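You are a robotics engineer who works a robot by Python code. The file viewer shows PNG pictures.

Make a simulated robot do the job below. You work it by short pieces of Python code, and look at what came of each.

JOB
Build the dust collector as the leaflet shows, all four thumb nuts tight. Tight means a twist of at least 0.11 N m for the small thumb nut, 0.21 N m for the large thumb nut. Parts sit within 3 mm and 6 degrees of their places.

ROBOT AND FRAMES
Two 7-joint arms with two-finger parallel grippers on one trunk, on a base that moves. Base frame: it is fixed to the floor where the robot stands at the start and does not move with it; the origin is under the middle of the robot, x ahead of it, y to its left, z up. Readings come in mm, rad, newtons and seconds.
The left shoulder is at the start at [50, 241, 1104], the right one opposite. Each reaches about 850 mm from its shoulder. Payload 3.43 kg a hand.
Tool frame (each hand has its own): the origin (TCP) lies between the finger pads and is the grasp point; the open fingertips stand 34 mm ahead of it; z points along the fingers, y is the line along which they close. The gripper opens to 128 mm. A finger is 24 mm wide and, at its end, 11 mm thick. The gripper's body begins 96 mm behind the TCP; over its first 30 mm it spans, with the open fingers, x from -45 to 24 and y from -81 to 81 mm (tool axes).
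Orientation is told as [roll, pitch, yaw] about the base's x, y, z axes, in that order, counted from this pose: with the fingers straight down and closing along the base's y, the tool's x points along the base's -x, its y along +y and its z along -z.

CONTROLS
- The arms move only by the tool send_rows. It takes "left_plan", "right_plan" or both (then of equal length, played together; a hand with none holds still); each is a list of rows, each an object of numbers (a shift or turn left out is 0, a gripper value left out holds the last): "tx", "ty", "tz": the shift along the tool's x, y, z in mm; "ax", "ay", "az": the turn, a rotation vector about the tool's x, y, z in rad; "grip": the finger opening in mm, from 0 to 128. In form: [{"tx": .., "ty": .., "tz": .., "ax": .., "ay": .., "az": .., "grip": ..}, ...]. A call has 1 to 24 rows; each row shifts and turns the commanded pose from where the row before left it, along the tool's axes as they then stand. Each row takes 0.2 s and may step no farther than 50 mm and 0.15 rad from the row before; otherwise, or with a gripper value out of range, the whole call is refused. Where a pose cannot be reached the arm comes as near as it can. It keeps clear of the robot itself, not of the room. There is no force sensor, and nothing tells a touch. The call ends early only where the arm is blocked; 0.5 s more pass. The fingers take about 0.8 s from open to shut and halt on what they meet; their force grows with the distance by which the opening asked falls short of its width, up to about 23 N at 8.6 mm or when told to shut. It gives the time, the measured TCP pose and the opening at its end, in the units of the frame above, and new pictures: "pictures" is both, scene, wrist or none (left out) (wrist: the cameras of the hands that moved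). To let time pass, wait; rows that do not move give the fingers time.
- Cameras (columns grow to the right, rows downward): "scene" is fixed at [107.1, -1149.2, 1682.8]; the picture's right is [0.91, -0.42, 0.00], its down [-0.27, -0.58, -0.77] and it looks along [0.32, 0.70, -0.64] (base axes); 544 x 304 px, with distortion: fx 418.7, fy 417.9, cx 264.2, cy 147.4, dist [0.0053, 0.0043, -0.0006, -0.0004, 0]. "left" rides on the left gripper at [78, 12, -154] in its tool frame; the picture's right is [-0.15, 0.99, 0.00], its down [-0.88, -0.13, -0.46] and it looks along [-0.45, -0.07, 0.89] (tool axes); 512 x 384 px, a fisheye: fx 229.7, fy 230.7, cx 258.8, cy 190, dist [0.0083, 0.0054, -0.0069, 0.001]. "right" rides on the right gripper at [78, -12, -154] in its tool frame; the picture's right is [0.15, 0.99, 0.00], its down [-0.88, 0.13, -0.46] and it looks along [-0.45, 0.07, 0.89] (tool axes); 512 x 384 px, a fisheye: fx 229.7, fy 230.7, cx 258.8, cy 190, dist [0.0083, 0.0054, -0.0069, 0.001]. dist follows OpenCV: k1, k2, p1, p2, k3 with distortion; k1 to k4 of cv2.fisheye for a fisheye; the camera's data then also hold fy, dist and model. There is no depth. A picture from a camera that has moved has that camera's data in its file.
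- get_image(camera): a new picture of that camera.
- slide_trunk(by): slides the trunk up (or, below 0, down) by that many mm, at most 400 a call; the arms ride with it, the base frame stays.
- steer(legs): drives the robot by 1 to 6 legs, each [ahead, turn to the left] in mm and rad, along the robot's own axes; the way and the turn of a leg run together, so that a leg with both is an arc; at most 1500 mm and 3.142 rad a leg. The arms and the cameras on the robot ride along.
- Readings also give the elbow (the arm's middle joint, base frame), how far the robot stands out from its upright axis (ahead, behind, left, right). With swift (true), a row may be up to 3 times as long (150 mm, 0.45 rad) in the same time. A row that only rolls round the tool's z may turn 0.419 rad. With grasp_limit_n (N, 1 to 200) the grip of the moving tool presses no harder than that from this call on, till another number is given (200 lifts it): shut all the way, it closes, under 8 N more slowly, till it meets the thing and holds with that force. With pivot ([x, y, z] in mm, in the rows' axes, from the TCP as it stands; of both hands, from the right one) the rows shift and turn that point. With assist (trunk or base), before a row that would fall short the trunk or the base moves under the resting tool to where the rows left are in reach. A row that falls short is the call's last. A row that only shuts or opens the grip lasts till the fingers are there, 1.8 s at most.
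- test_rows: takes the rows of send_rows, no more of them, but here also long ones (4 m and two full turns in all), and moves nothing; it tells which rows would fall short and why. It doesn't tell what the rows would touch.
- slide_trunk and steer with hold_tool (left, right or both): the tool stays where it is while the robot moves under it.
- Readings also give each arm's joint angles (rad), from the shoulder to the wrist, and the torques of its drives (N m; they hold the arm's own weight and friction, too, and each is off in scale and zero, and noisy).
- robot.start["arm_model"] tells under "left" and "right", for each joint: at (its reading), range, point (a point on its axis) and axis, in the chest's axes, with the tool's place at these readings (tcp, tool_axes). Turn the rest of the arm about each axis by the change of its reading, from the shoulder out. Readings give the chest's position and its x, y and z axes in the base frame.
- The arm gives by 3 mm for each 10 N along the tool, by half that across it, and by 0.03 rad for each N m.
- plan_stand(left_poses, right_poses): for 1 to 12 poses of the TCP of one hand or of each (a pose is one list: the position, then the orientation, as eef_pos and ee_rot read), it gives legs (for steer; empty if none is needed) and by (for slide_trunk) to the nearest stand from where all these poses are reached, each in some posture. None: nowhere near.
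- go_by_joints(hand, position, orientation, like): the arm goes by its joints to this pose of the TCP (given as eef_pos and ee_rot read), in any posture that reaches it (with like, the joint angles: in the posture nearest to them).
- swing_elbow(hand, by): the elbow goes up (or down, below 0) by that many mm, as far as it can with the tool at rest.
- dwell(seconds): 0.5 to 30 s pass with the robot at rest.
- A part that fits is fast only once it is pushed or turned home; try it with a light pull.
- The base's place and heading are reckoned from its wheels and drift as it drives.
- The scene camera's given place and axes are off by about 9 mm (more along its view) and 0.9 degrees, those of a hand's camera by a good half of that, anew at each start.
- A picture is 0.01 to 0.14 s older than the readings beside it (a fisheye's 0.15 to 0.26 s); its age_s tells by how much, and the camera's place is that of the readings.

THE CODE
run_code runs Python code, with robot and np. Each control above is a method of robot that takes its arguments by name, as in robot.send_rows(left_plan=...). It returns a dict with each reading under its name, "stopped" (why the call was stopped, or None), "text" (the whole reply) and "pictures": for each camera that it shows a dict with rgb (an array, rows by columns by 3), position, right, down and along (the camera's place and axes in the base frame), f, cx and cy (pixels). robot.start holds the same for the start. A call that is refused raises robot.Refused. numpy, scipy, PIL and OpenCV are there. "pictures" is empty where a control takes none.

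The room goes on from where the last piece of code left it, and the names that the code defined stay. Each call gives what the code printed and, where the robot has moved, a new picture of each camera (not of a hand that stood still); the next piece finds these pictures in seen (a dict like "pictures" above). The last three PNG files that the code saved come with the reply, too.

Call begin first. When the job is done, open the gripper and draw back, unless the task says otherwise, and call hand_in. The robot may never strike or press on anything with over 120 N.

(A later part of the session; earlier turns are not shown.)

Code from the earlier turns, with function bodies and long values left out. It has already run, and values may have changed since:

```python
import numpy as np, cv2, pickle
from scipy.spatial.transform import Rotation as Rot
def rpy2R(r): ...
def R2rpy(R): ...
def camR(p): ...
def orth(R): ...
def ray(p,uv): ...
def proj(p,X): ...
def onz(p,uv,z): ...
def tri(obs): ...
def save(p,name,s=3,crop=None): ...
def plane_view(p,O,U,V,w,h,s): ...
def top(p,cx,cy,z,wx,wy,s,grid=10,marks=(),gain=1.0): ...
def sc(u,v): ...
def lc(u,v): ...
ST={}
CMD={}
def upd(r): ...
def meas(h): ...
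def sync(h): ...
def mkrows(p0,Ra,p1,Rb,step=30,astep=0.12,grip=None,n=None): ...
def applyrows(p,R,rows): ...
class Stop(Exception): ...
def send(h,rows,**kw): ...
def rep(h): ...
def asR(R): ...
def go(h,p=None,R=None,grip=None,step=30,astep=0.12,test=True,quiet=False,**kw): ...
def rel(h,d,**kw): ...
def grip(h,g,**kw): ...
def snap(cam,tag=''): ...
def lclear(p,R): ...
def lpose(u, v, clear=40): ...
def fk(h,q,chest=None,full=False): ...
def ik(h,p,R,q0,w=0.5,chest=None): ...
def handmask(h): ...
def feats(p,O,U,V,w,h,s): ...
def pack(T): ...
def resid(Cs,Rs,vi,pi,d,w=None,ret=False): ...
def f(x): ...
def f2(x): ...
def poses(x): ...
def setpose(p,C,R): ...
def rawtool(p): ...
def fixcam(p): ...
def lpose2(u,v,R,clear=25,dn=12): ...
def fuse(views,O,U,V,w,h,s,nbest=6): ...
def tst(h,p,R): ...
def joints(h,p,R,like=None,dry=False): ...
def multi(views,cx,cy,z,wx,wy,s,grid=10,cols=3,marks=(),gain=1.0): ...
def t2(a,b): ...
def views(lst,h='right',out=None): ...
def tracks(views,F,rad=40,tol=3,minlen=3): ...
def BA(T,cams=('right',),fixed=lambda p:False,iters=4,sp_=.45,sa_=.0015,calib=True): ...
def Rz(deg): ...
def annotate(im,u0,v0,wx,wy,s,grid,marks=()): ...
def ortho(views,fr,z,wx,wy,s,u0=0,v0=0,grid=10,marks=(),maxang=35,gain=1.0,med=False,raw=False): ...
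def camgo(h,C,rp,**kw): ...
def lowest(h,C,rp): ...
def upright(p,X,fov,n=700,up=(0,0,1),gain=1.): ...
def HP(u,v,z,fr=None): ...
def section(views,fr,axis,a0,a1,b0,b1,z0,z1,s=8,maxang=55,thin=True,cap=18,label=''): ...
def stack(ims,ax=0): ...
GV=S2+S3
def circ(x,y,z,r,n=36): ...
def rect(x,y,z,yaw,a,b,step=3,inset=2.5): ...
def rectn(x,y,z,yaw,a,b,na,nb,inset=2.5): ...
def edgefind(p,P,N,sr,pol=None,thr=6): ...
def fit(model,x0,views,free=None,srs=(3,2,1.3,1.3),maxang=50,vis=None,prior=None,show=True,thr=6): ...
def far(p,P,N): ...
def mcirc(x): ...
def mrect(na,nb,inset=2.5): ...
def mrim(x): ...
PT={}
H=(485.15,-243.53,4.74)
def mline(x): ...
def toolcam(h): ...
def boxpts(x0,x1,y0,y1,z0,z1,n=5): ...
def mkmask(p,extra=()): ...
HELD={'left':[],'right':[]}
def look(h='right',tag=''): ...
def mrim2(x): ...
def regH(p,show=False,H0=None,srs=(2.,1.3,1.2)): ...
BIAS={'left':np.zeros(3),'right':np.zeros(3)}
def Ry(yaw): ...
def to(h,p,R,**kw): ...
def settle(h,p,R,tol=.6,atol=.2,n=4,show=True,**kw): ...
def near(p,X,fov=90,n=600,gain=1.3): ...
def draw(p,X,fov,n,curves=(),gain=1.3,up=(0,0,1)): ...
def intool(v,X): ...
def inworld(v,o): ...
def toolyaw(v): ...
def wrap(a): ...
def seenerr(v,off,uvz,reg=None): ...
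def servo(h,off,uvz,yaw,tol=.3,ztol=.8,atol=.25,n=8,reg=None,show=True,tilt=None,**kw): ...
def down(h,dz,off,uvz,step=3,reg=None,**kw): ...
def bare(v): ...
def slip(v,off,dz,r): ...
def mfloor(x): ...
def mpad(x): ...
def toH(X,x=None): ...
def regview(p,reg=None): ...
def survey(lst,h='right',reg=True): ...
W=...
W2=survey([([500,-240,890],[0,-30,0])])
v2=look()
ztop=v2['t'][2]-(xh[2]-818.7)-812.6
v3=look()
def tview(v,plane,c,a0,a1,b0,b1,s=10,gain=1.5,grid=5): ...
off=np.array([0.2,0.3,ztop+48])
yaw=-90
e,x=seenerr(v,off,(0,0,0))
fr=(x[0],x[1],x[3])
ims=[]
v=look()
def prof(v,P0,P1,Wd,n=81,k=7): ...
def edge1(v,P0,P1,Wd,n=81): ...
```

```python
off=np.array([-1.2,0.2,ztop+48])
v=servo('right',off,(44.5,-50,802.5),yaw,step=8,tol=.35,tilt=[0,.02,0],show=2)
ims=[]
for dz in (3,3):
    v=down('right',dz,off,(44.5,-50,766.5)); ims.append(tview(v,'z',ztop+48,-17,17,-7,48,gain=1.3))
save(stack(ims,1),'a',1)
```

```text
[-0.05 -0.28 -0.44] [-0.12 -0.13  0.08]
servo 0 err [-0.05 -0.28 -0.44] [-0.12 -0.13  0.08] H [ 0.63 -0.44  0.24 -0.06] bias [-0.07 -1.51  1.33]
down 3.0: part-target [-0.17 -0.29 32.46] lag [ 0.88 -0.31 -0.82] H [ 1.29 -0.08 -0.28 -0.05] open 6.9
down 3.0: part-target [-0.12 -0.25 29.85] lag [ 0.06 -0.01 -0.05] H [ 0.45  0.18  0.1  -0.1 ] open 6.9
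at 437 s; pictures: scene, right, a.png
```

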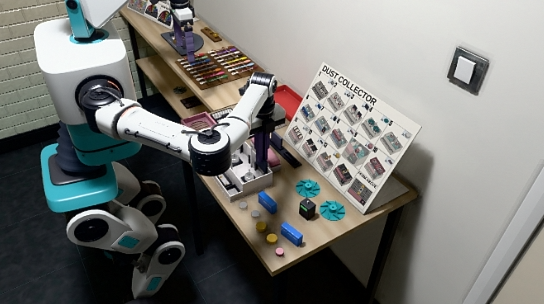

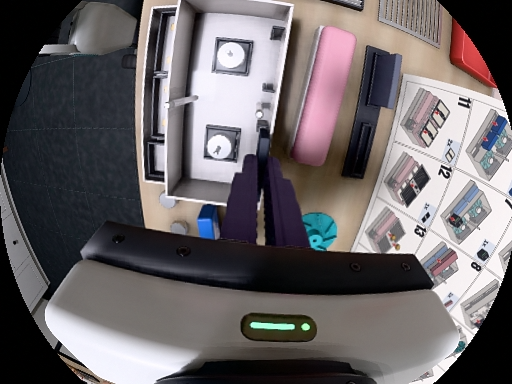

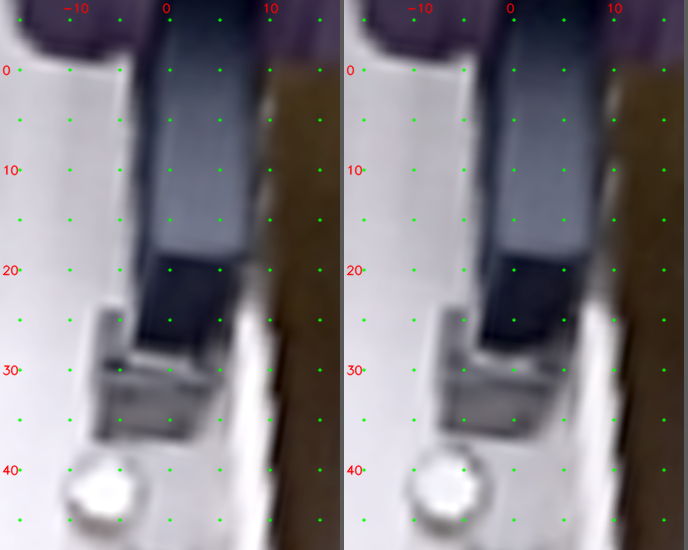

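```python
for dz in (5,5,5):
    v=down('right',dz,off,(44.5,-50,766.5))
grip('right',16); HELD['right']=[]; v=look()
a=draw(v,HP(44,-50,815),90,700,[rectn(*HP(44.5,-50,814.5),H[2],8,60,4,20,.5)[0]],gain=1.5)
rel('right',[0,0,30],step=10,quiet=True); grip('right',60); v=look()
save(np.hstack([a,draw(v,HP(44,-50,815),90,700,[rectn(*HP(44.5,-50,814.5),H[2],8,60,4,20,.5)[0]],gain=1.5)]),'a',1)
```

```text
down 5.0: part-target [-0.21 -0.27 24.46] lag [-0.6   0.03 -0.21] H [-0.11  0.25  0.33 -0.09] open 6.9
down 5.0: part-target [-0.18 -0.36 19.02] lag [ 0.   -0.26 -0.84] H [ 0.45  0.09  0.14 -0.07] open 6.9
down 5.0: part-target [-0.39 -0.4  13.84] lag [-0.17  0.36 -1.13] H [ 0.42  0.68  0.03 -0.02] open 6.9
at 444 s; pictures: scene, right, a.png
```

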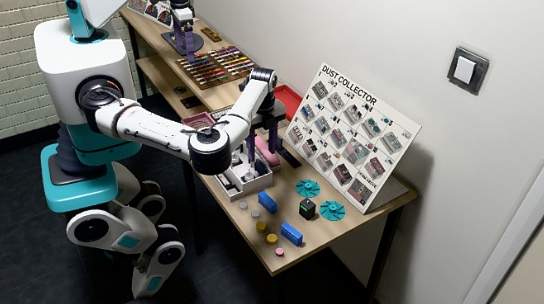

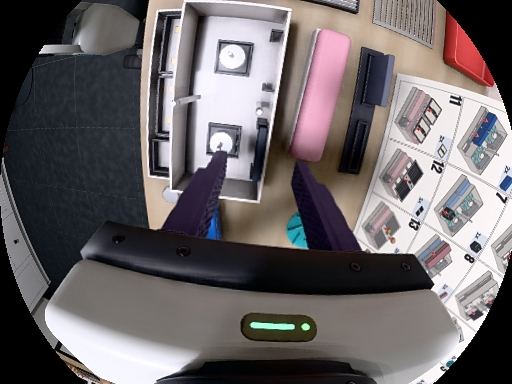

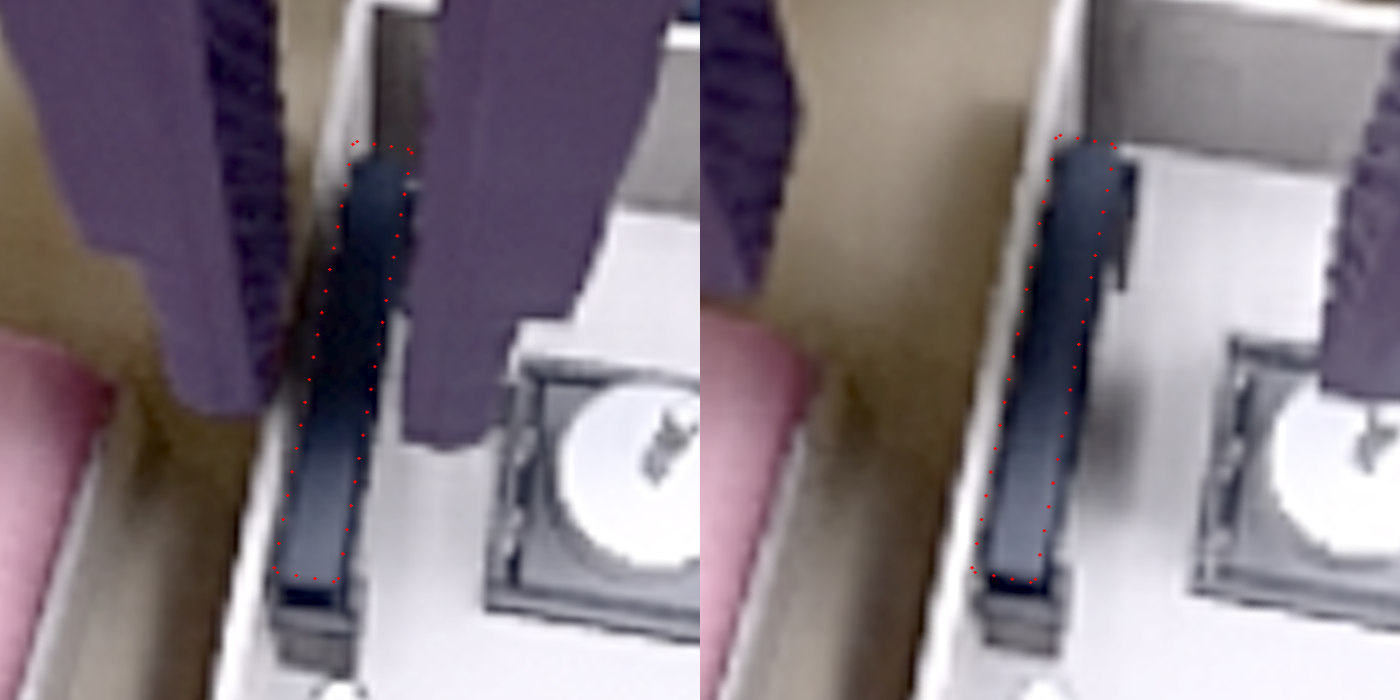

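```python
rel('right',[0,0,20],quiet=True)
m=PT['plA']; R=Ry(6.7-90)
to('right',[m[0],m[1],900],R,grip=26)
v=settle('right',[m[0],m[1],865],R,tol=1,n=2)
v=settle('right',[m[0],m[1],812.7-9+34],R,step=12,tol=.7,atol=.3)
xh=regH(v,True)
grip('right',0); v2=look(); print(ST['right_opening'])
ztop=v2['t'][2]-(xh[2]-818.7)-812.6; print(ztop)
rel('right',[0,0,16],step=4,quiet=True); rel('right',[0,0,84],quiet=True); v=look()
to('right',[560,-380,940],Ry(H[2]-90)); v3=look()
for q in (v2,v,v3):
    print([round(float(a),2) for a in (edge1(q,[26,0,ztop],[34,0,ztop],[0,2,0])[0],edge1(q,[25,.3,ztop+48],[33,.3,ztop+48],[0,2,0])[0])])
save(stack([tview(q,'z',ztop+48,-17,17,-7,48,gain=1.3) for q in (v2,v,v3)],1),'a',1)
```

```text
settle 1 err [0.34 0.01 0.69] [-0.12  0.05 -0.14] bias [-0.08 -0.91  0.03] [-0.02  0.19  0.06]
settle 0 err [ 0.7  -0.45  0.43] [-0.1   0.04 -0.08] bias [-0.08 -0.91  0.03] [-0.02  0.19  0.06]
fit [ 485.87 -243.96  818.95    4.69    0.  ] views 1 pts 169 med 0.12
7.1
25.278650262204565
[30.26, 29.82]
[30.21, 29.9]
[30.27, 29.83]
at 457 s; pictures: scene, right, a.png
```

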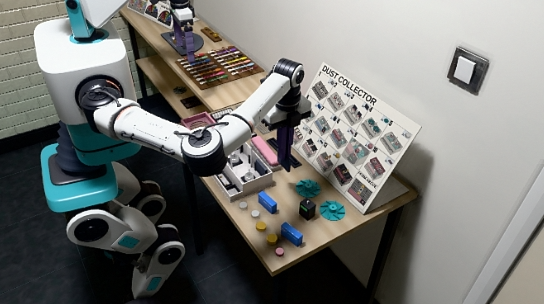

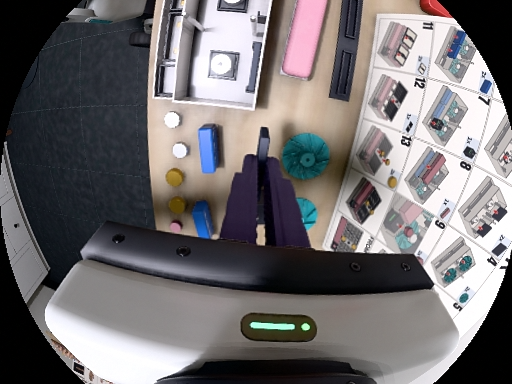

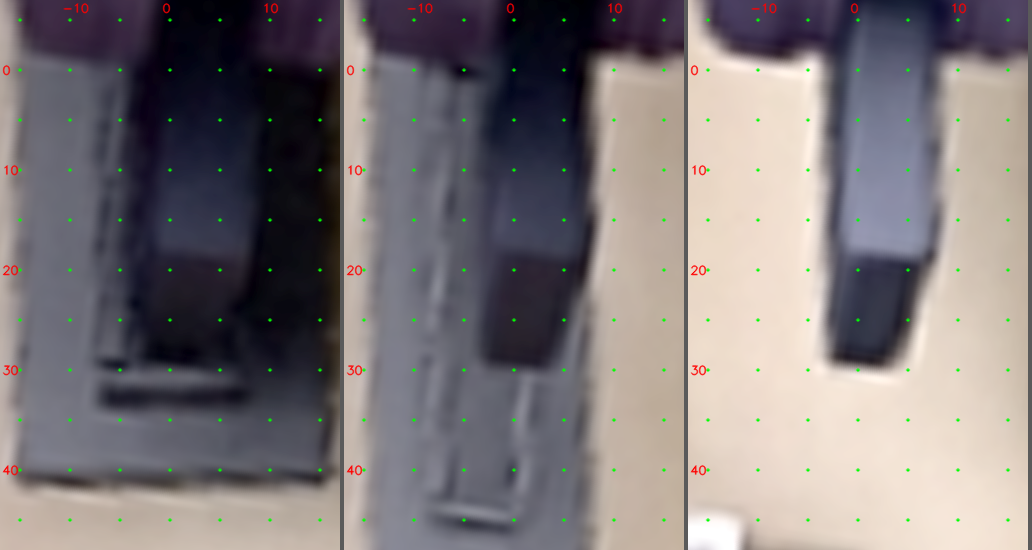

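```python
off=np.array([-0.1,0.2,ztop+48]); HELD['right']=[boxpts(-32,32,-6,6,ztop-2,ztop+51)]
yaw=-90
to('right',HP(42,-50,868)+[0,0,off[2]],Ry(H[2]+yaw)); to('right',HP(42,50,868)+[0,0,off[2]],Ry(H[2]+yaw))
v=servo('right',off,(42,50,826),yaw,tol=.8)
v=servo('right',off,(42,50,806),yaw,step=8,tol=1,n=2)
v=servo('right',off,(44.5,50,802.5),yaw,step=8,tol=.35,show=2)
ims=[]
for dz in (3,2):
    v=down('right',dz,off,(44.5,50,766.5)); ims.append(tview(v,'z',ztop+48,-17,17,-7,48,gain=1.3))
save(stack(ims,1),'a',1)
```

```text
servo 1 err [ 0.02 -0.53  0.45] [-0.15  0.04  0.25] H [-0.05  0.2   0.14 -0.14] bias [ 0.09 -1.33  0.03]
servo 1 err [-0.86 -0.01  0.23] [-0.18 -0.02 -0.29] H [-0.06 -0.09 -0.11 -0.11] bias [-0.16 -2.17  0.03]
   [-0.53  0.16 -0.58] [-0.27 -0.11 -0.35]
   [0.33 0.06 0.41] [ 0.24 -0.23  0.18]
servo 1 err [0.33 0.06 0.41] [ 0.24 -0.23  0.18] H [ 0.1  -0.81  0.41 -0.09] bias [-0.58 -1.76 -0.43]
down 3.0: part-target [ 0.34  0.16 33.4 ] lag [0.16 0.06 0.58] H [ 0.03  0.43  0.19 -0.08] open 7.1
down 2.0: part-target [ 0.35  0.3  33.38] lag [ 0.66 -0.81  2.44] H [ 0.47 -0.41  0.06 -0.09] open 7.1
at 468 s; pictures: scene, right, a.png
```

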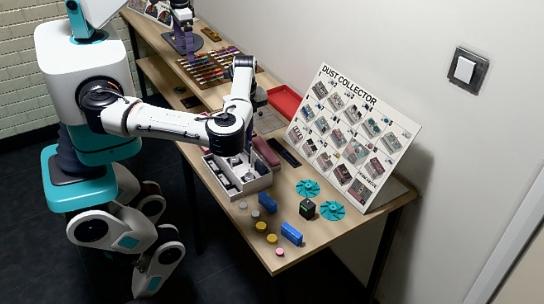

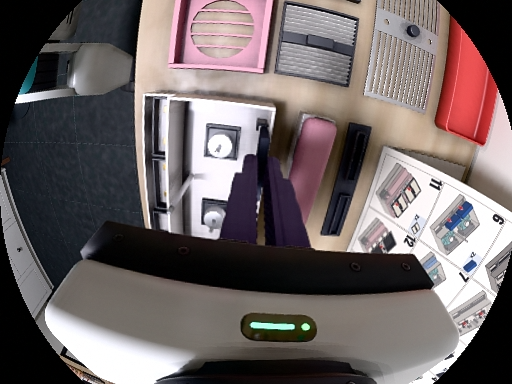

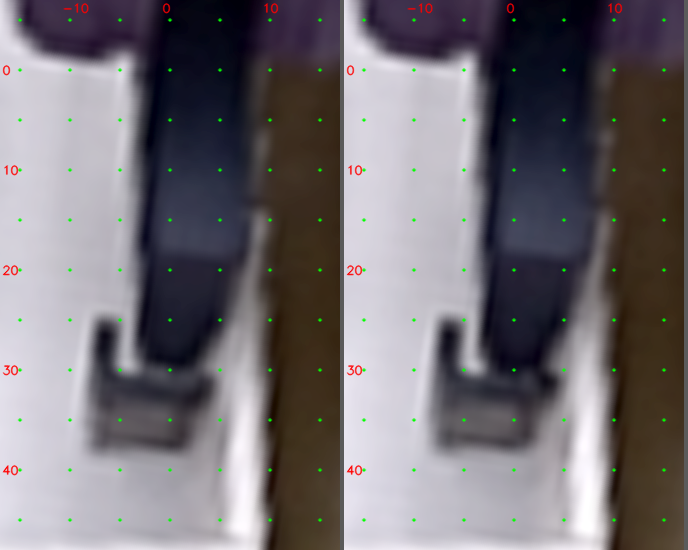

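```python
rel('right',[0,0,5],step=4,quiet=True,test=False); v=look()
nb=edge1(v,[25,.3,ztop+48],[33,.3,ztop+48],[0,2,0])[0]; print(nb, edge1(v,[26,0,ztop],[34,0,ztop],[0,2,0])[0])
off=np.array([0.3,0.2,ztop+48])
v=servo('right',off,(44.4,49.6,802),yaw,step=8,tol=.3,show=2)
ims=[tview(v,'z',ztop+48,-17,17,-7,48,gain=1.3)]
for dz in (2,2):
    v=down('right',dz,off,(44.5,50,766.5)); ims.append(tview(v,'z',ztop+48,-17,17,-7,48,gain=1.3))
save(stack(ims,1),'a',1)
```

```text
29.670144523432302 30.221633783040037
   [-0.01  0.08 -0.85] [ 0.26 -0.19  0.1 ]
   [-0.19 -0.49  0.3 ] [-0.19 -0.04  0.04]
   [-0.14 -0.27  0.25] [-0.18 -0.04  0.1 ]
servo 2 err [-0.14 -0.27  0.25] [-0.18 -0.04  0.1 ] H [ 0.4   0.62 -0.08  0.01] bias [-0.94 -2.17 -1.11]
down 2.0: part-target [ 0.18  0.25 33.23] lag [0.83 0.84 0.77] H [ 0.6  -0.04  1.03 -0.01] open 7.1
down 2.0: part-target [ 0.36  0.32 31.46] lag [1.11 0.64 1.02] H [0.65 0.31 1.06 0.03] open 7.1
at 475 s; pictures: scene, a.png
```

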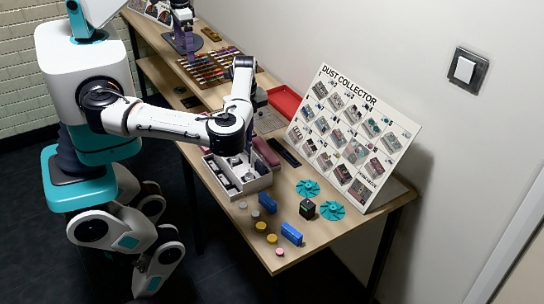

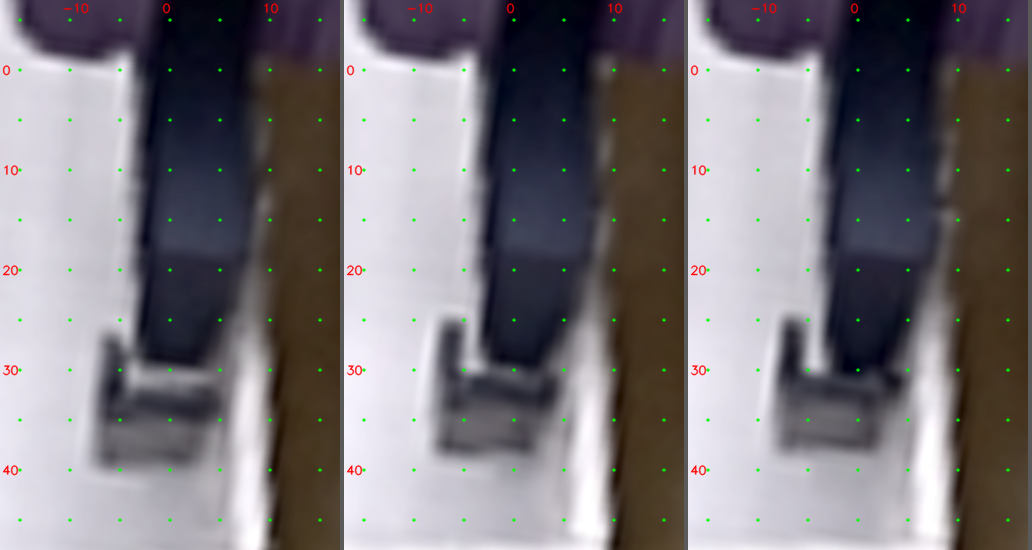

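```python
ims=[]
for dz in (2,2):
    v=down('right',dz,off,(44.5,50,766.5)); ims.append(tview(v,'z',ztop+48,-17,17,-7,48,gain=1.6)); print(edge1(v,[26,0,ztop],[34,0,ztop],[0,2,0])[0])
save(stack(ims,1),'a',1)
```

```text
down 2.0: part-target [ 0.48  0.43 29.54] lag [0.87 0.86 0.98] H [ 0.3   0.31  0.94 -0.09] open 7.1
30.236725152747297
down 2.0: part-target [ 0.38  0.29 27.47] lag [ 0.6   0.45 -0.06] H [ 0.37 -0.   -0.03  0.11] open 7.1
30.24413704252863
at 477 s; pictures: scene, right, a.png
```

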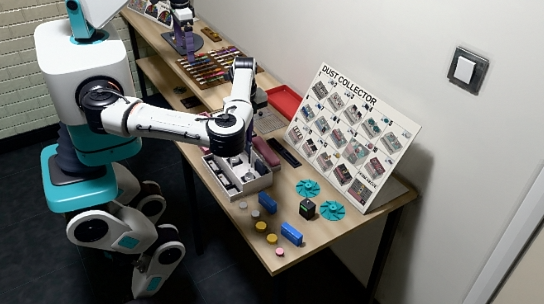

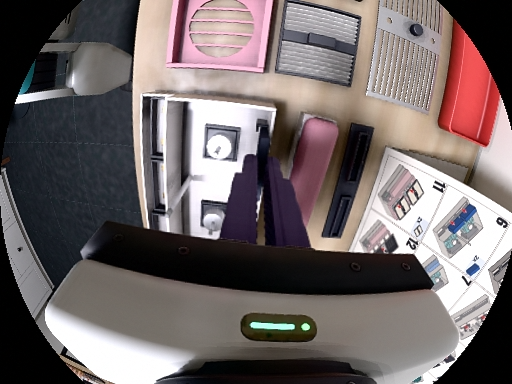

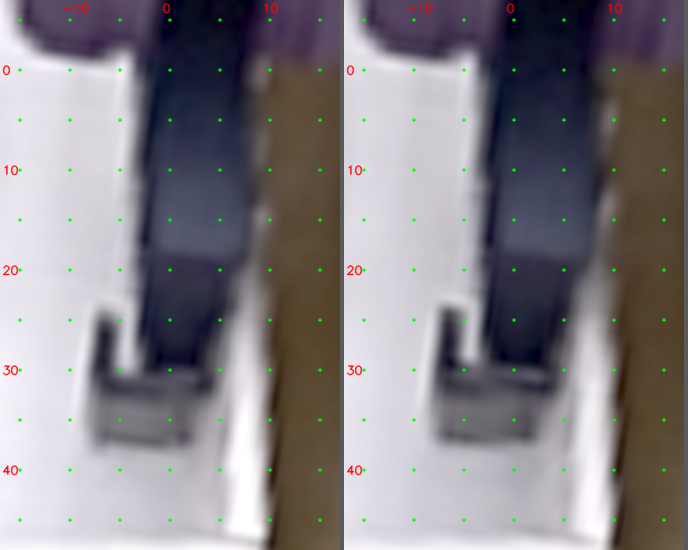

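```python
for dz in (6,7):
    v=down('right',dz,off,(44.5,50,766.5))
grip('right',16); HELD['right']=[]
rel('right',[0,0,20],step=10,quiet=True); grip('right',0)
tip=np.array([0,0,34.])
for vv in (50,-50):
    to('right',HP(37,vv,866)+[0,0,34],Ry(H[2]-90))
    v=servo('right',tip,(37,vv,823),-90,tol=.8,n=3)
    for dz in (6,3,2,2): v=down('right',dz,tip,(37,vv,814.5))
    to('right',HP(37,vv,866)+[0,0,34],Ry(H[2]-90))
```

```text
down 6.0: part-target [ 0.33  0.32 21.74] lag [ 1.45 -0.05  0.29] H [ 1.06 -0.41  0.06 -0.1 ] open 7.1
down 7.0: part-target [ 0.51  0.22 14.75] lag [-0.06  0.15  0.78] H [-0.72 -0.11  0.53 -0.08] open 7.1
servo 0 err [ 0.54 -0.23  0.7 ] [ 0.22 -0.12  0.03] H [-0.5  -0.27  0.09 -0.02] bias [-0.94 -2.17 -1.11]
down 6.0: part-target [ 0.41 -0.22  3.04] lag [ 1.43 -0.65  0.6 ] H [ 1.11 -0.31  0.05  0.02] open 0.0
down 3.0: part-target [ 0.46 -0.23 -0.02] lag [ 1.06 -0.25  0.59] H [0.63 0.15 0.11 0.01] open 0.0
down 2.0: part-target [ 0.93  0.51 -0.75] lag [1.28 0.37 2.24] H [ 0.41 -0.02  0.49 -0.05] open 0.0
down 2.0: part-target [ 1.02  0.53 -0.91] lag [1.36 0.41 4.2 ] H [ 0.39  0.03  0.61 -0.09] open 0.0
servo 1 err [-0.13  0.01  0.6 ] [-0.16  0.11  0.03] H [ 0.49  0.61  0.02 -0.01] bias [ 0.13 -1.56 -1.11]
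down 6.0: part-target [0.1  0.33 2.43] lag [ 0.17  0.09 -0.1 ] H [ 0.04 -0.35 -0.03 -0.03] open 0.0
down 3.0: part-target [-0.43 -0.79 -0.53] lag [ 0.12 -0.77  0.88] H [ 0.43 -0.15  0.92  0.07] open 0.0
down 2.0: part-target [ 0.24 -0.31 -0.54] lag [ 0.31 -0.17  2.1 ] H [ 0.03 -0.01  0.14  0.05] open 0.0
down 2.0: part-target [ 0.02 -0.33 -0.68] lag [-0.28 -0.4   3.82] H [-0.19 -0.2  -0.   -0.04] open 0.0
at 497 s; pictures: scene, right
```

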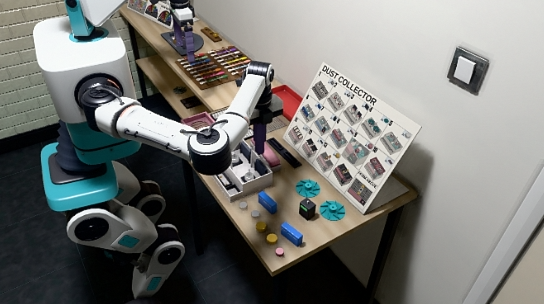

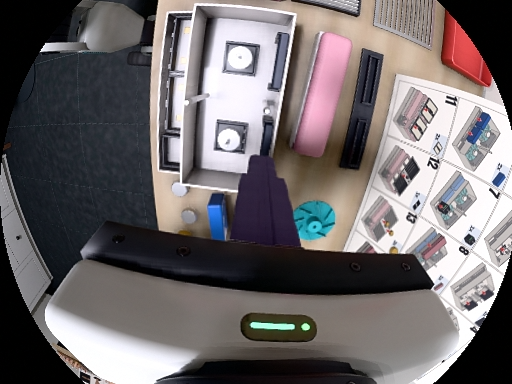

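```python
fa=PT['fanA']
save(stack([stack([ortho(GV,(fa[0],fa[1],0),z,84,84,5.3,maxang=45,gain=1.3) for z in zs],1) for zs in((762,765,768),(770,772,774))]),'a',1)
WW=W[:6]+W2
ims=[]
for vv,uu in ((-49.65,-.47),(49.7,.35)):
    ims.append(stack([ortho(WW,H,z,20,20,11,uu,vv,grid=5,maxang=50) for z in (804,807,810,812,814,816)],1))
def vplane(p,X,w,z0,z1,s=10,gain=1.2):
    d=np.array(X[:2])-p['position'][:2]; d/=np.linalg.norm(d); U=np.array([d[1],-d[0],0]); im=plane_view(p,np.array([X[0],X[1],z1])-U*w/2,U,[0,0,-1],w,z1-z0,s)
    im=np.ascontiguousarray((255*(im/255.)**(1/gain)).astype(np.uint8))
    for z in np.arange(np.ceil(z0/5)*5,z1,5):
        cv2.putText(im,'%d'%z,(2,int((z1-z)*s)+4),0,.4,(255,0,0),1,cv2.LINE_AA)
        for a in (-10,-5,0,5,10): cv2.circle(im,(int((w/2+a)*s),int((z1-z)*s)),1,(0,255,0),-1)
    return im
ims.append(stack([vplane(p,HP(uu,vv,800),30,780,825) for p in (W2[-1],W[2]) for vv,uu in ((-49.65,-.47),(49.7,.35))],1))
save(stack(ims),'b',1)
```

```text
at 497 s; pictures: a.png, b.png
```

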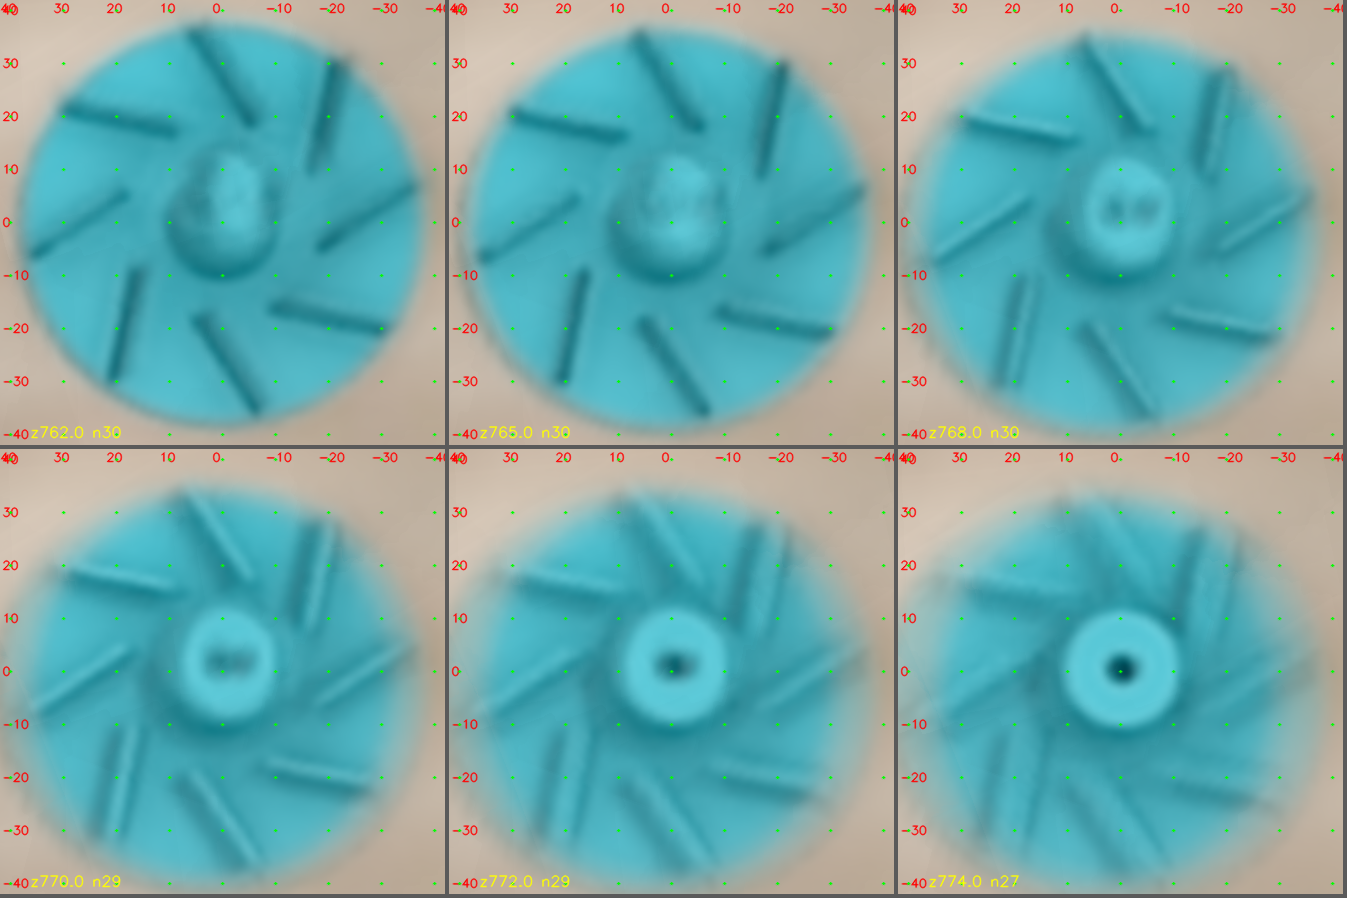

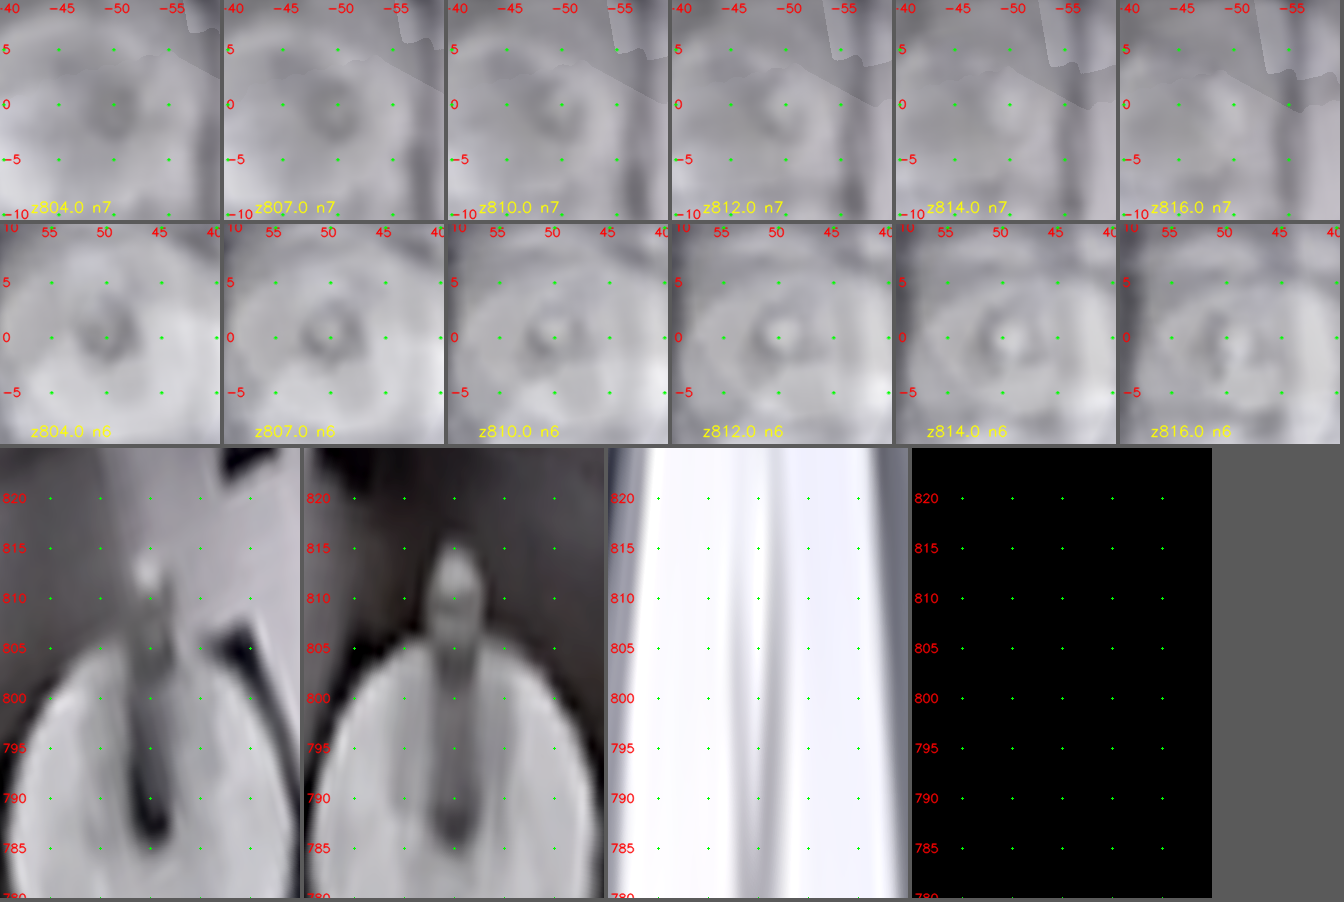

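```python
m=PT['fanA']; R=Ry(H[2]-90)
to('right',[m[0],m[1],900],R,grip=36)
v=settle('right',[m[0],m[1],830],R,tol=1,n=2)
v=settle('right',[m[0],m[1],803.6],R,step=10,tol=.6,atol=.2,n=5)
xh=regH(v,True); c=fit(mcirc,m,[v],free=[0,1,3]); print(intool(v,c[:3]))
d=fit(mcirc,PT['fanAd'],[v],free=[0,1,3]); print(intool(v,d[:3]))
grip('right',0); v2=look(); print(ST['right_opening'])
d=fit(mcirc,PT['fanAd'],[v2],free=[0,1,3]); print(intool(v2,d[:3]))
save(np.hstack([draw(q,m[:3],100,700,[circ(*m)[0],circ(*d)[0]],gain=1.2) for q in (v,v2)]),'a',1)
```

```text
settle 0 err [0.94 0.31 0.79] [-0.17  0.    0.02] bias [ 0.13 -1.56 -1.11] [0.06 0.03 0.2 ]
settle 4 err [-0.92  0.3  -1.49] [-0.08  0.07  0.06] bias [ 1.12 -1.67  0.05] [-0.07  0.02  0.32]
fit [ 485.31 -243.61  817.35    4.71    0.  ] views 1 pts 85 med 0.07
fit [ 640.28 -398.65  775.71   10.95] views 1 pts 33 med 0.09
[ 0.69  1.04 26.4 ]
fit [ 640.05 -398.65  761.42   37.77] views 1 pts 23 med 0.19
[ 0.72  0.83 40.69]
18.6
fit [ 639.29 -398.6   761.42   37.61] views 1 pts 24 med 0.16
[ 0.81  0.11 40.79]
at 507 s; pictures: scene, right, a.png
```

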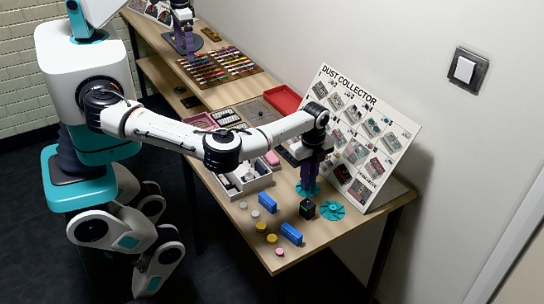

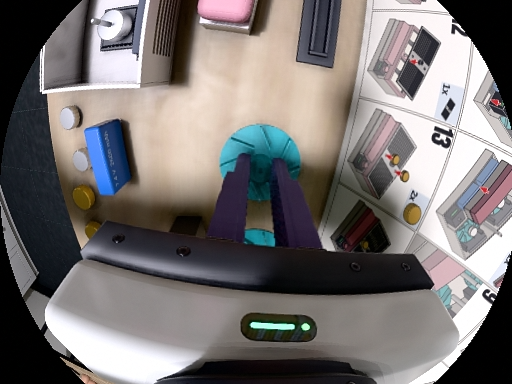

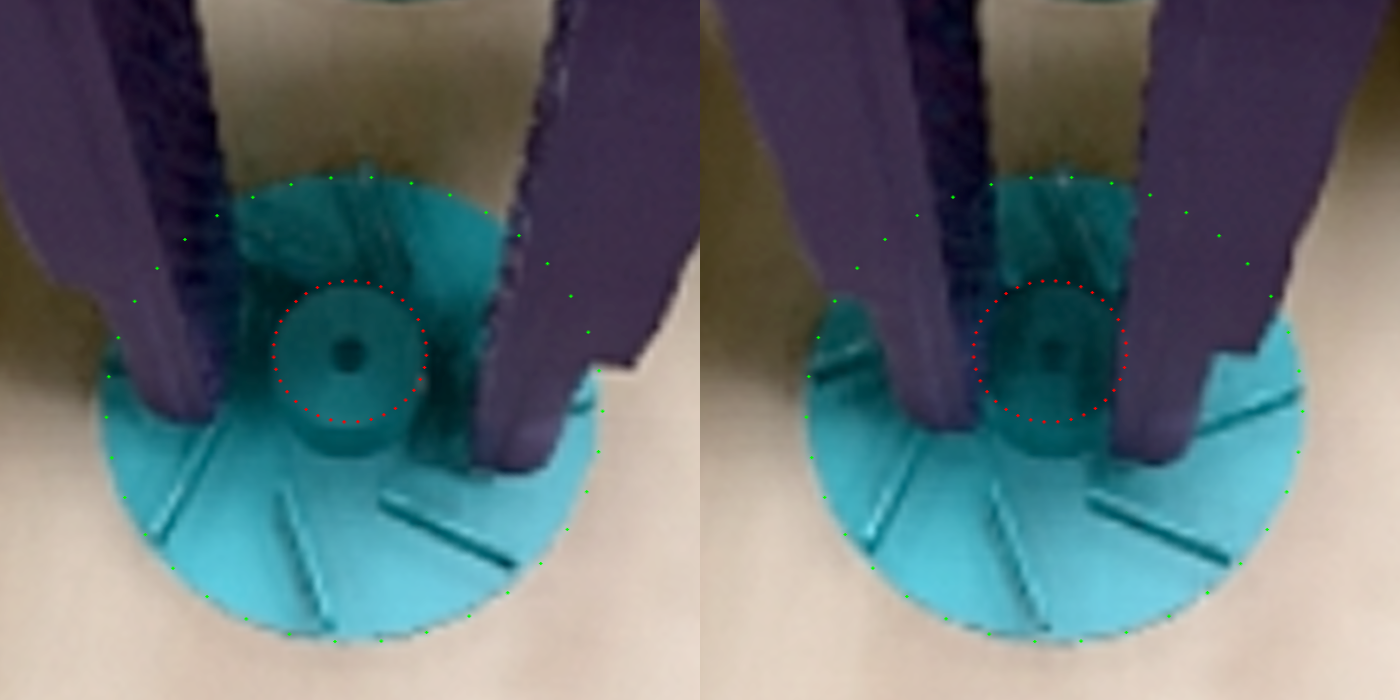

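```python
zt=803.2-761.42
def mdisc(x):
    P,N=circ(0,0,0,x[3],72); Rr_=Rot.from_rotvec([x[4],x[5],0]).as_matrix(); return P@Rr_.T+x[:3],N@Rr_.T
def faninhand(v,zt,free=(0,1,3)):
    q=bare(v); d=fit(mdisc,[*inworld(v,np.array([.5,0,zt])),37.75,0,0],[q],free=list(free),show=False); o=intool(v,d[:3])
    try: h=fit(mcirc,[*inworld(v,o-[0,0,14.3]),2.5],[q],free=[0,1],srs=(1.2,1),show=False,thr=2); oh=intool(v,h[:3])
    except ValueError: oh=None
    print('disc',o,round(d[3],2),np.degrees(d[4:]),'hole',oh); return o,oh
faninhand(v2,zt)
rel('right',[0,0,15],step=5,quiet=True); rel('right',[0,0,60],quiet=True); v=look(); o,oh=faninhand(v,zt); print(ST['right_opening'])
to('right',[590,-380,900],Ry(H[2]-90)); v=look(); o,oh=faninhand(v,zt)
save(np.hstack([tview(q,'z',zt,-45,45,-45,45,7.5,1.3,10) for q in (v2,v)]),'a',1)
```

```text
disc [ 0.5   0.09 41.78] 37.82 [0. 0.] hole [ 0.19  0.27 27.48]
disc [ 0.42  0.25 41.78] 37.93 [0. 0.] hole [ 0.48 -0.69 27.48]
18.6
disc [ 0.39  0.33 41.78] 37.96 [0. 0.] hole [ 0.27  0.35 27.48]
at 511 s; pictures: scene, right, a.png
```

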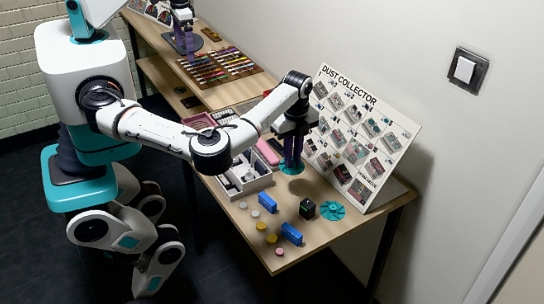

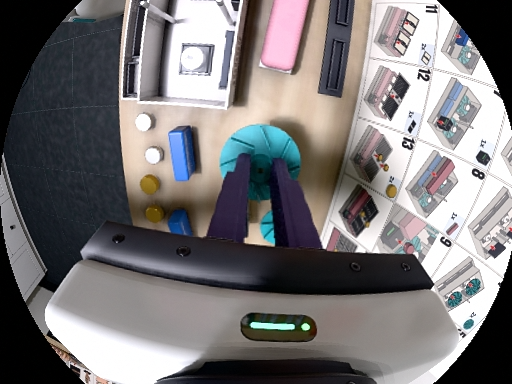

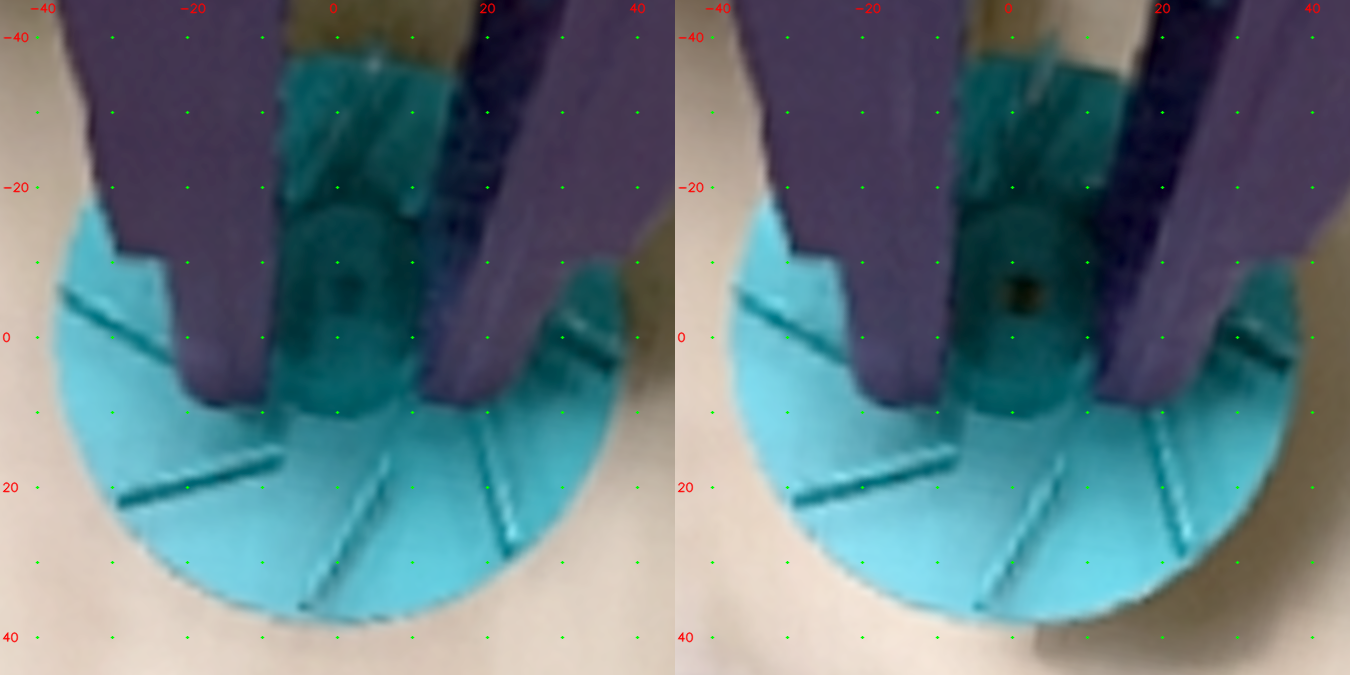

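```python
off=np.array([0.4,0.3,43.2]); HELD['right']=[np.vstack([circ(0,0,z,40)[0] for z in(33,44)])]
SH={'R':(-.47,-49.65),'L':(.35,49.7)}; s_=SH['R']
to('right',HP(*s_,862)+[0,0,off[2]],Ry(H[2]-90))
v=servo('right',off,(*s_,828),-90,tol=.7,n=4)
v=servo('right',off,(*s_,816),-90,step=6,tol=.3,show=2)
ims=[]
for dz in (3,2,2,2):
    v=down('right',dz,off,(*s_,787.7)); faninhand(v,zt)
save(tview(v,'z',zt,-60,60,-45,60,7.5,1.3,10),'a',1)
```

```text
servo 1 err [-0.1  -0.58  0.36] [-0.1   0.08  0.03] H [-0.18  0.51  0.82  0.07] bias [-0.52 -1.41 -0.51]
   [-0.01  0.14 -0.12] [-0.12  0.05  0.04]
servo 0 err [-0.01  0.14 -0.12] [-0.12  0.05  0.04] H [0.71 0.07 0.61 0.05] bias [-0.52 -1.41 -0.51]
down 3.0: part-target [-0.04 -0.04 25.06] lag [ 0.96  0.14 -0.57] H [ 0.9   0.1  -0.33  0.03] open 18.6
disc [ 0.22  0.24 41.78] 38.12 [0. 0.] hole [ 0.29  0.55 27.48]
down 2.0: part-target [ 0.88 -0.38 22.98] lag [ 0.97  0.6  -0.34] H [ 0.05  0.93 -0.02 -0.01] open 18.6
disc [ 0.25  0.22 41.78] 38.1 [0. 0.] hole [ 0.25  0.46 27.48]
down 2.0: part-target [ 0.87 -0.4  21.41] lag [ 1.38 -0.65 -0.18] H [ 0.46 -0.33 -0.29 -0.03] open 18.6
disc [ 0.25  0.21 41.78] 38.1 [0. 0.] hole [ 0.28  0.34 27.48]
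down 2.0: part-target [ 0.86 -0.23 19.32] lag [ 0.52 -0.34 -0.21] H [-0.44 -0.21 -0.23 -0.  ] open 18.6
disc [ 0.24  0.22 41.78] 38.1 [0. 0.] hole [ 0.24  0.32 27.48]
at 520 s; pictures: scene, right, a.png
```

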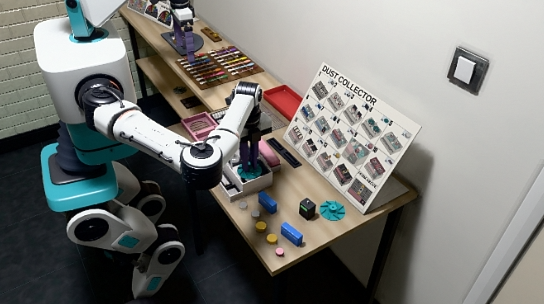

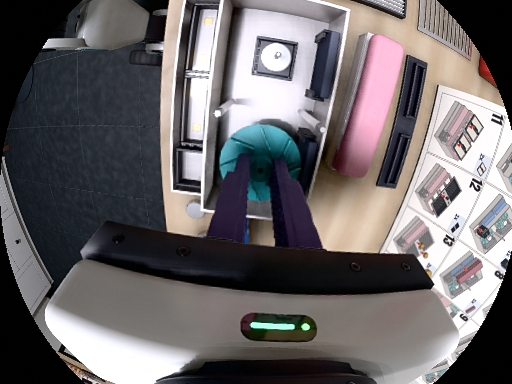

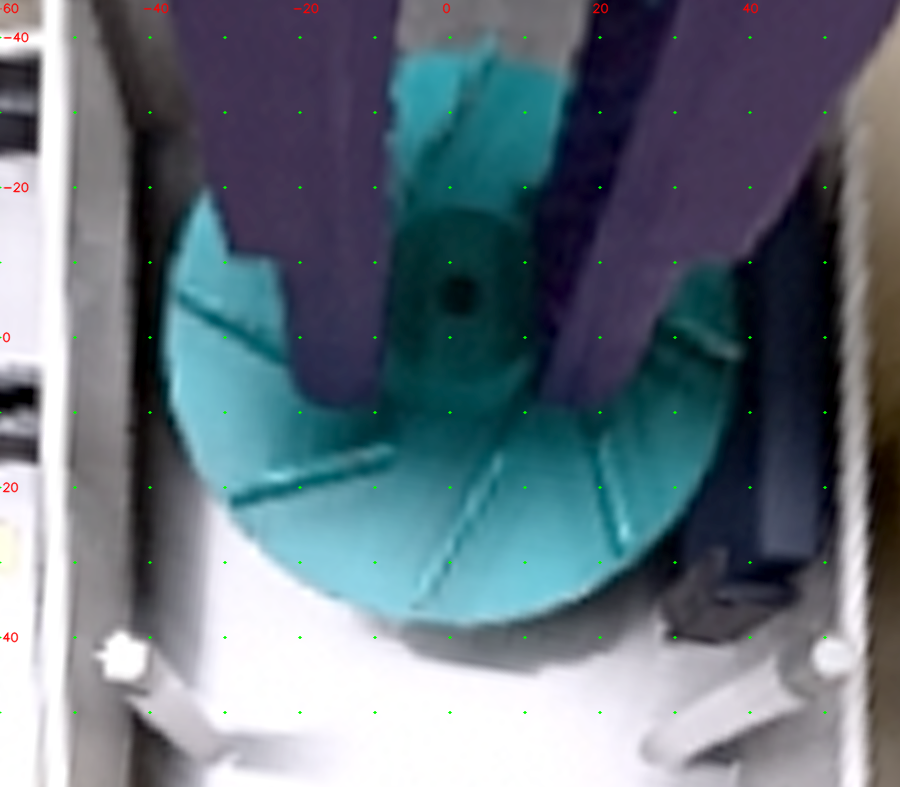

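```python
rel('right',[-.5,0,0],quiet=True,test=False)
for dz in (5,5,5,3,2,2):
    v=down('right',dz,off,(*s_,787.7)); faninhand(v,zt)
    if (v['t']-CMD['right'][0]-BIAS['right'])[2]>2.3: break
save(tview(v,'z',zt,-60,60,-45,60,7.5,1.3,10),'a',1)
```

```text
down 5.0: part-target [-0.05 -0.32 14.2 ] lag [ 1.22 -0.42 -0.5 ] H [ 0.76 -0.2  -0.4  -0.01] open 18.6
disc [ 0.2   0.23 41.78] 38.12 [0. 0.] hole [ 0.35  0.52 27.48]
down 5.0: part-target [-0.11 -0.27  8.61] lag [ 0.45 -0.64 -0.22] H [-0.05 -0.45  0.46  0.04] open 18.6
disc [ 0.25  0.21 41.78] 38.08 [0. 0.] hole [-1.02 -0.16 27.48]
down 5.0: part-target [-0.08 -0.46  3.91] lag [ 0.69 -0.44 -0.22] H [ 0.2  -0.06  0.17  0.01] open 18.6
disc [ 0.29  0.18 41.78] 38.06 [0. 0.] hole [-0.75  0.32 27.48]
down 3.0: part-target [-0.1  -0.51  0.78] lag [ 1.55 -0.5  -0.19] H [ 1.02 -0.05  0.33  0.07] open 18.6
disc [ 0.28  0.17 41.78] 38.04 [0. 0.] hole [ 0.58 -0.13 27.48]
down 2.0: part-target [-0.08 -0.45  0.01] lag [ 1.22 -0.48  0.69] H [ 0.73 -0.11 -0.03  0.07] open 18.6
disc [ 0.2   0.21 41.78] 38.09 [0. 0.] hole [ 0.39  0.17 27.48]
down 2.0: part-target [ 0.   -0.38  0.01] lag [ 1.25 -0.4   2.64] H [ 0.75 -0.11 -0.06  0.  ] open 18.6
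disc [ 0.2   0.22 41.78] 38.11 [0. 0.] hole [ 0.38  0.2  27.48]
at 527 s; pictures: scene, right, a.png
```

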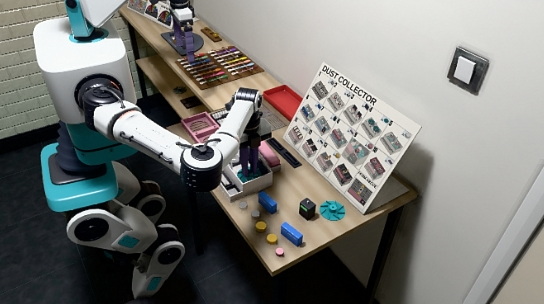

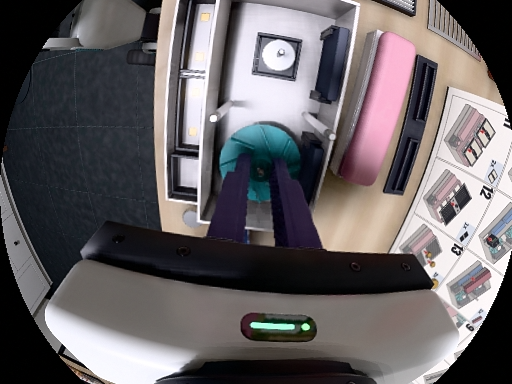

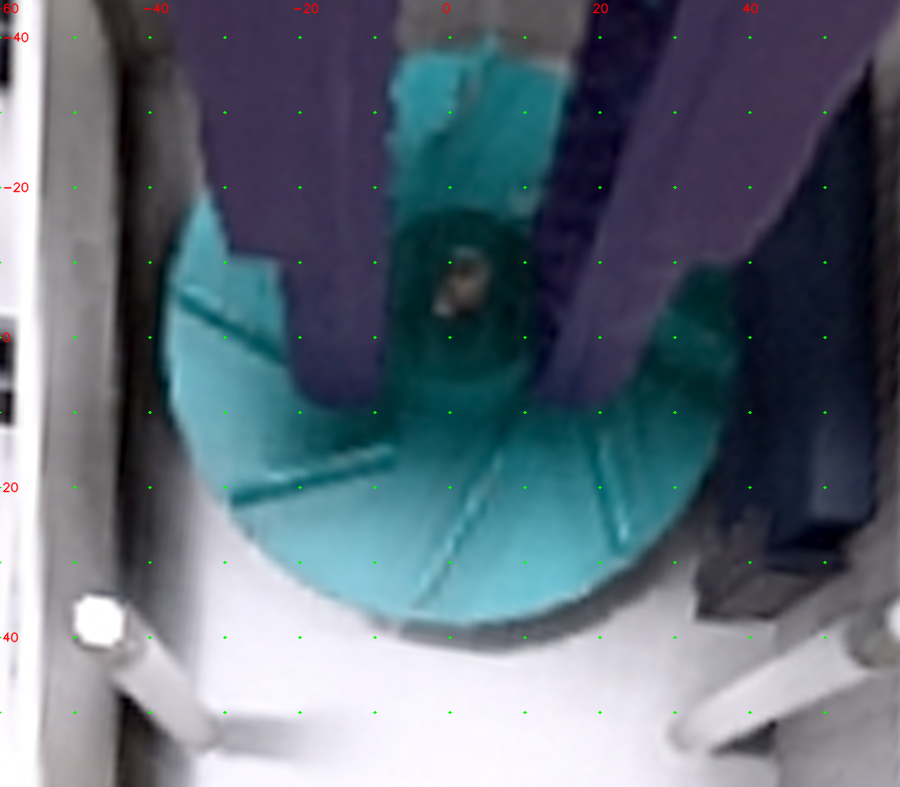

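```python
rel('right',[0,0,2],quiet=True,test=False); grip('right',32); HELD['right']=[]
rel('right',[0,0,15],step=8,quiet=True); rel('right',[0,0,60],quiet=True)
m=PT['fanB']; R=Ry(H[2]-90)
to('right',[m[0],m[1],890],R,grip=36)
v=settle('right',[m[0],m[1],830],R,tol=1,n=2)
v=settle('right',[m[0],m[1],803.6],R,step=10,tol=.7,atol=.2,n=5)
c=fit(mcirc,m,[v],free=[0,1,3]); print(intool(v,c[:3]))
d=fit(mdisc,[*PT['fanBd'][:2],761.42,37.85,0,0],[v],free=[0,1,2]); print(intool(v,d[:3]),v['t'])
grip('right',0); v2=look(); print(ST['right_opening'])
zt=(v['t'][2]-761.42+intool(v,d[:3])[2])/2; print(zt); faninhand(v2,zt)
rel('right',[0,0,15],step=5,quiet=True); rel('right',[0,0,80],quiet=True)
to('right',[590,-380,905],Ry(H[2]-90)); v=look(); o,oh=faninhand(v,zt)
save(np.hstack([tview(q,'z',zt,-45,45,-45,45,7.5,1.3,10) for q in (v2,v)]),'a',1)
```

```text
settle 1 err [ 0.22 -0.12  0.26] [-0.11 -0.11  0.06] bias [ 0.83 -1.62  0.62] [-0.11 -0.01  0.35]
settle 0 err [ 0.54 -0.04 -0.18] [-0.12 -0.09  0.04] bias [ 0.83 -1.62  0.62] [-0.11 -0.01  0.35]
fit [ 659.49 -509.87  775.66   11.03] views 1 pts 36 med 0.09
[-0.21 -0.13 27.75]
fit [ 659.51 -509.69  762.06   37.85    0.      0.  ] views 1 pts 46 med 0.16
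[ 0.   -0.11 41.35] [ 659.55 -509.59  803.42]
20.4
41.67530397161697
disc [-0.07  0.19 41.68] 37.9 [0. 0.] hole [ 0.18 -0.53 27.38]
disc [ 0.02  0.21 41.67] 37.83 [0. 0.] hole [-0.22  0.26 27.37]
at 543 s; pictures: scene, right, a.png
```

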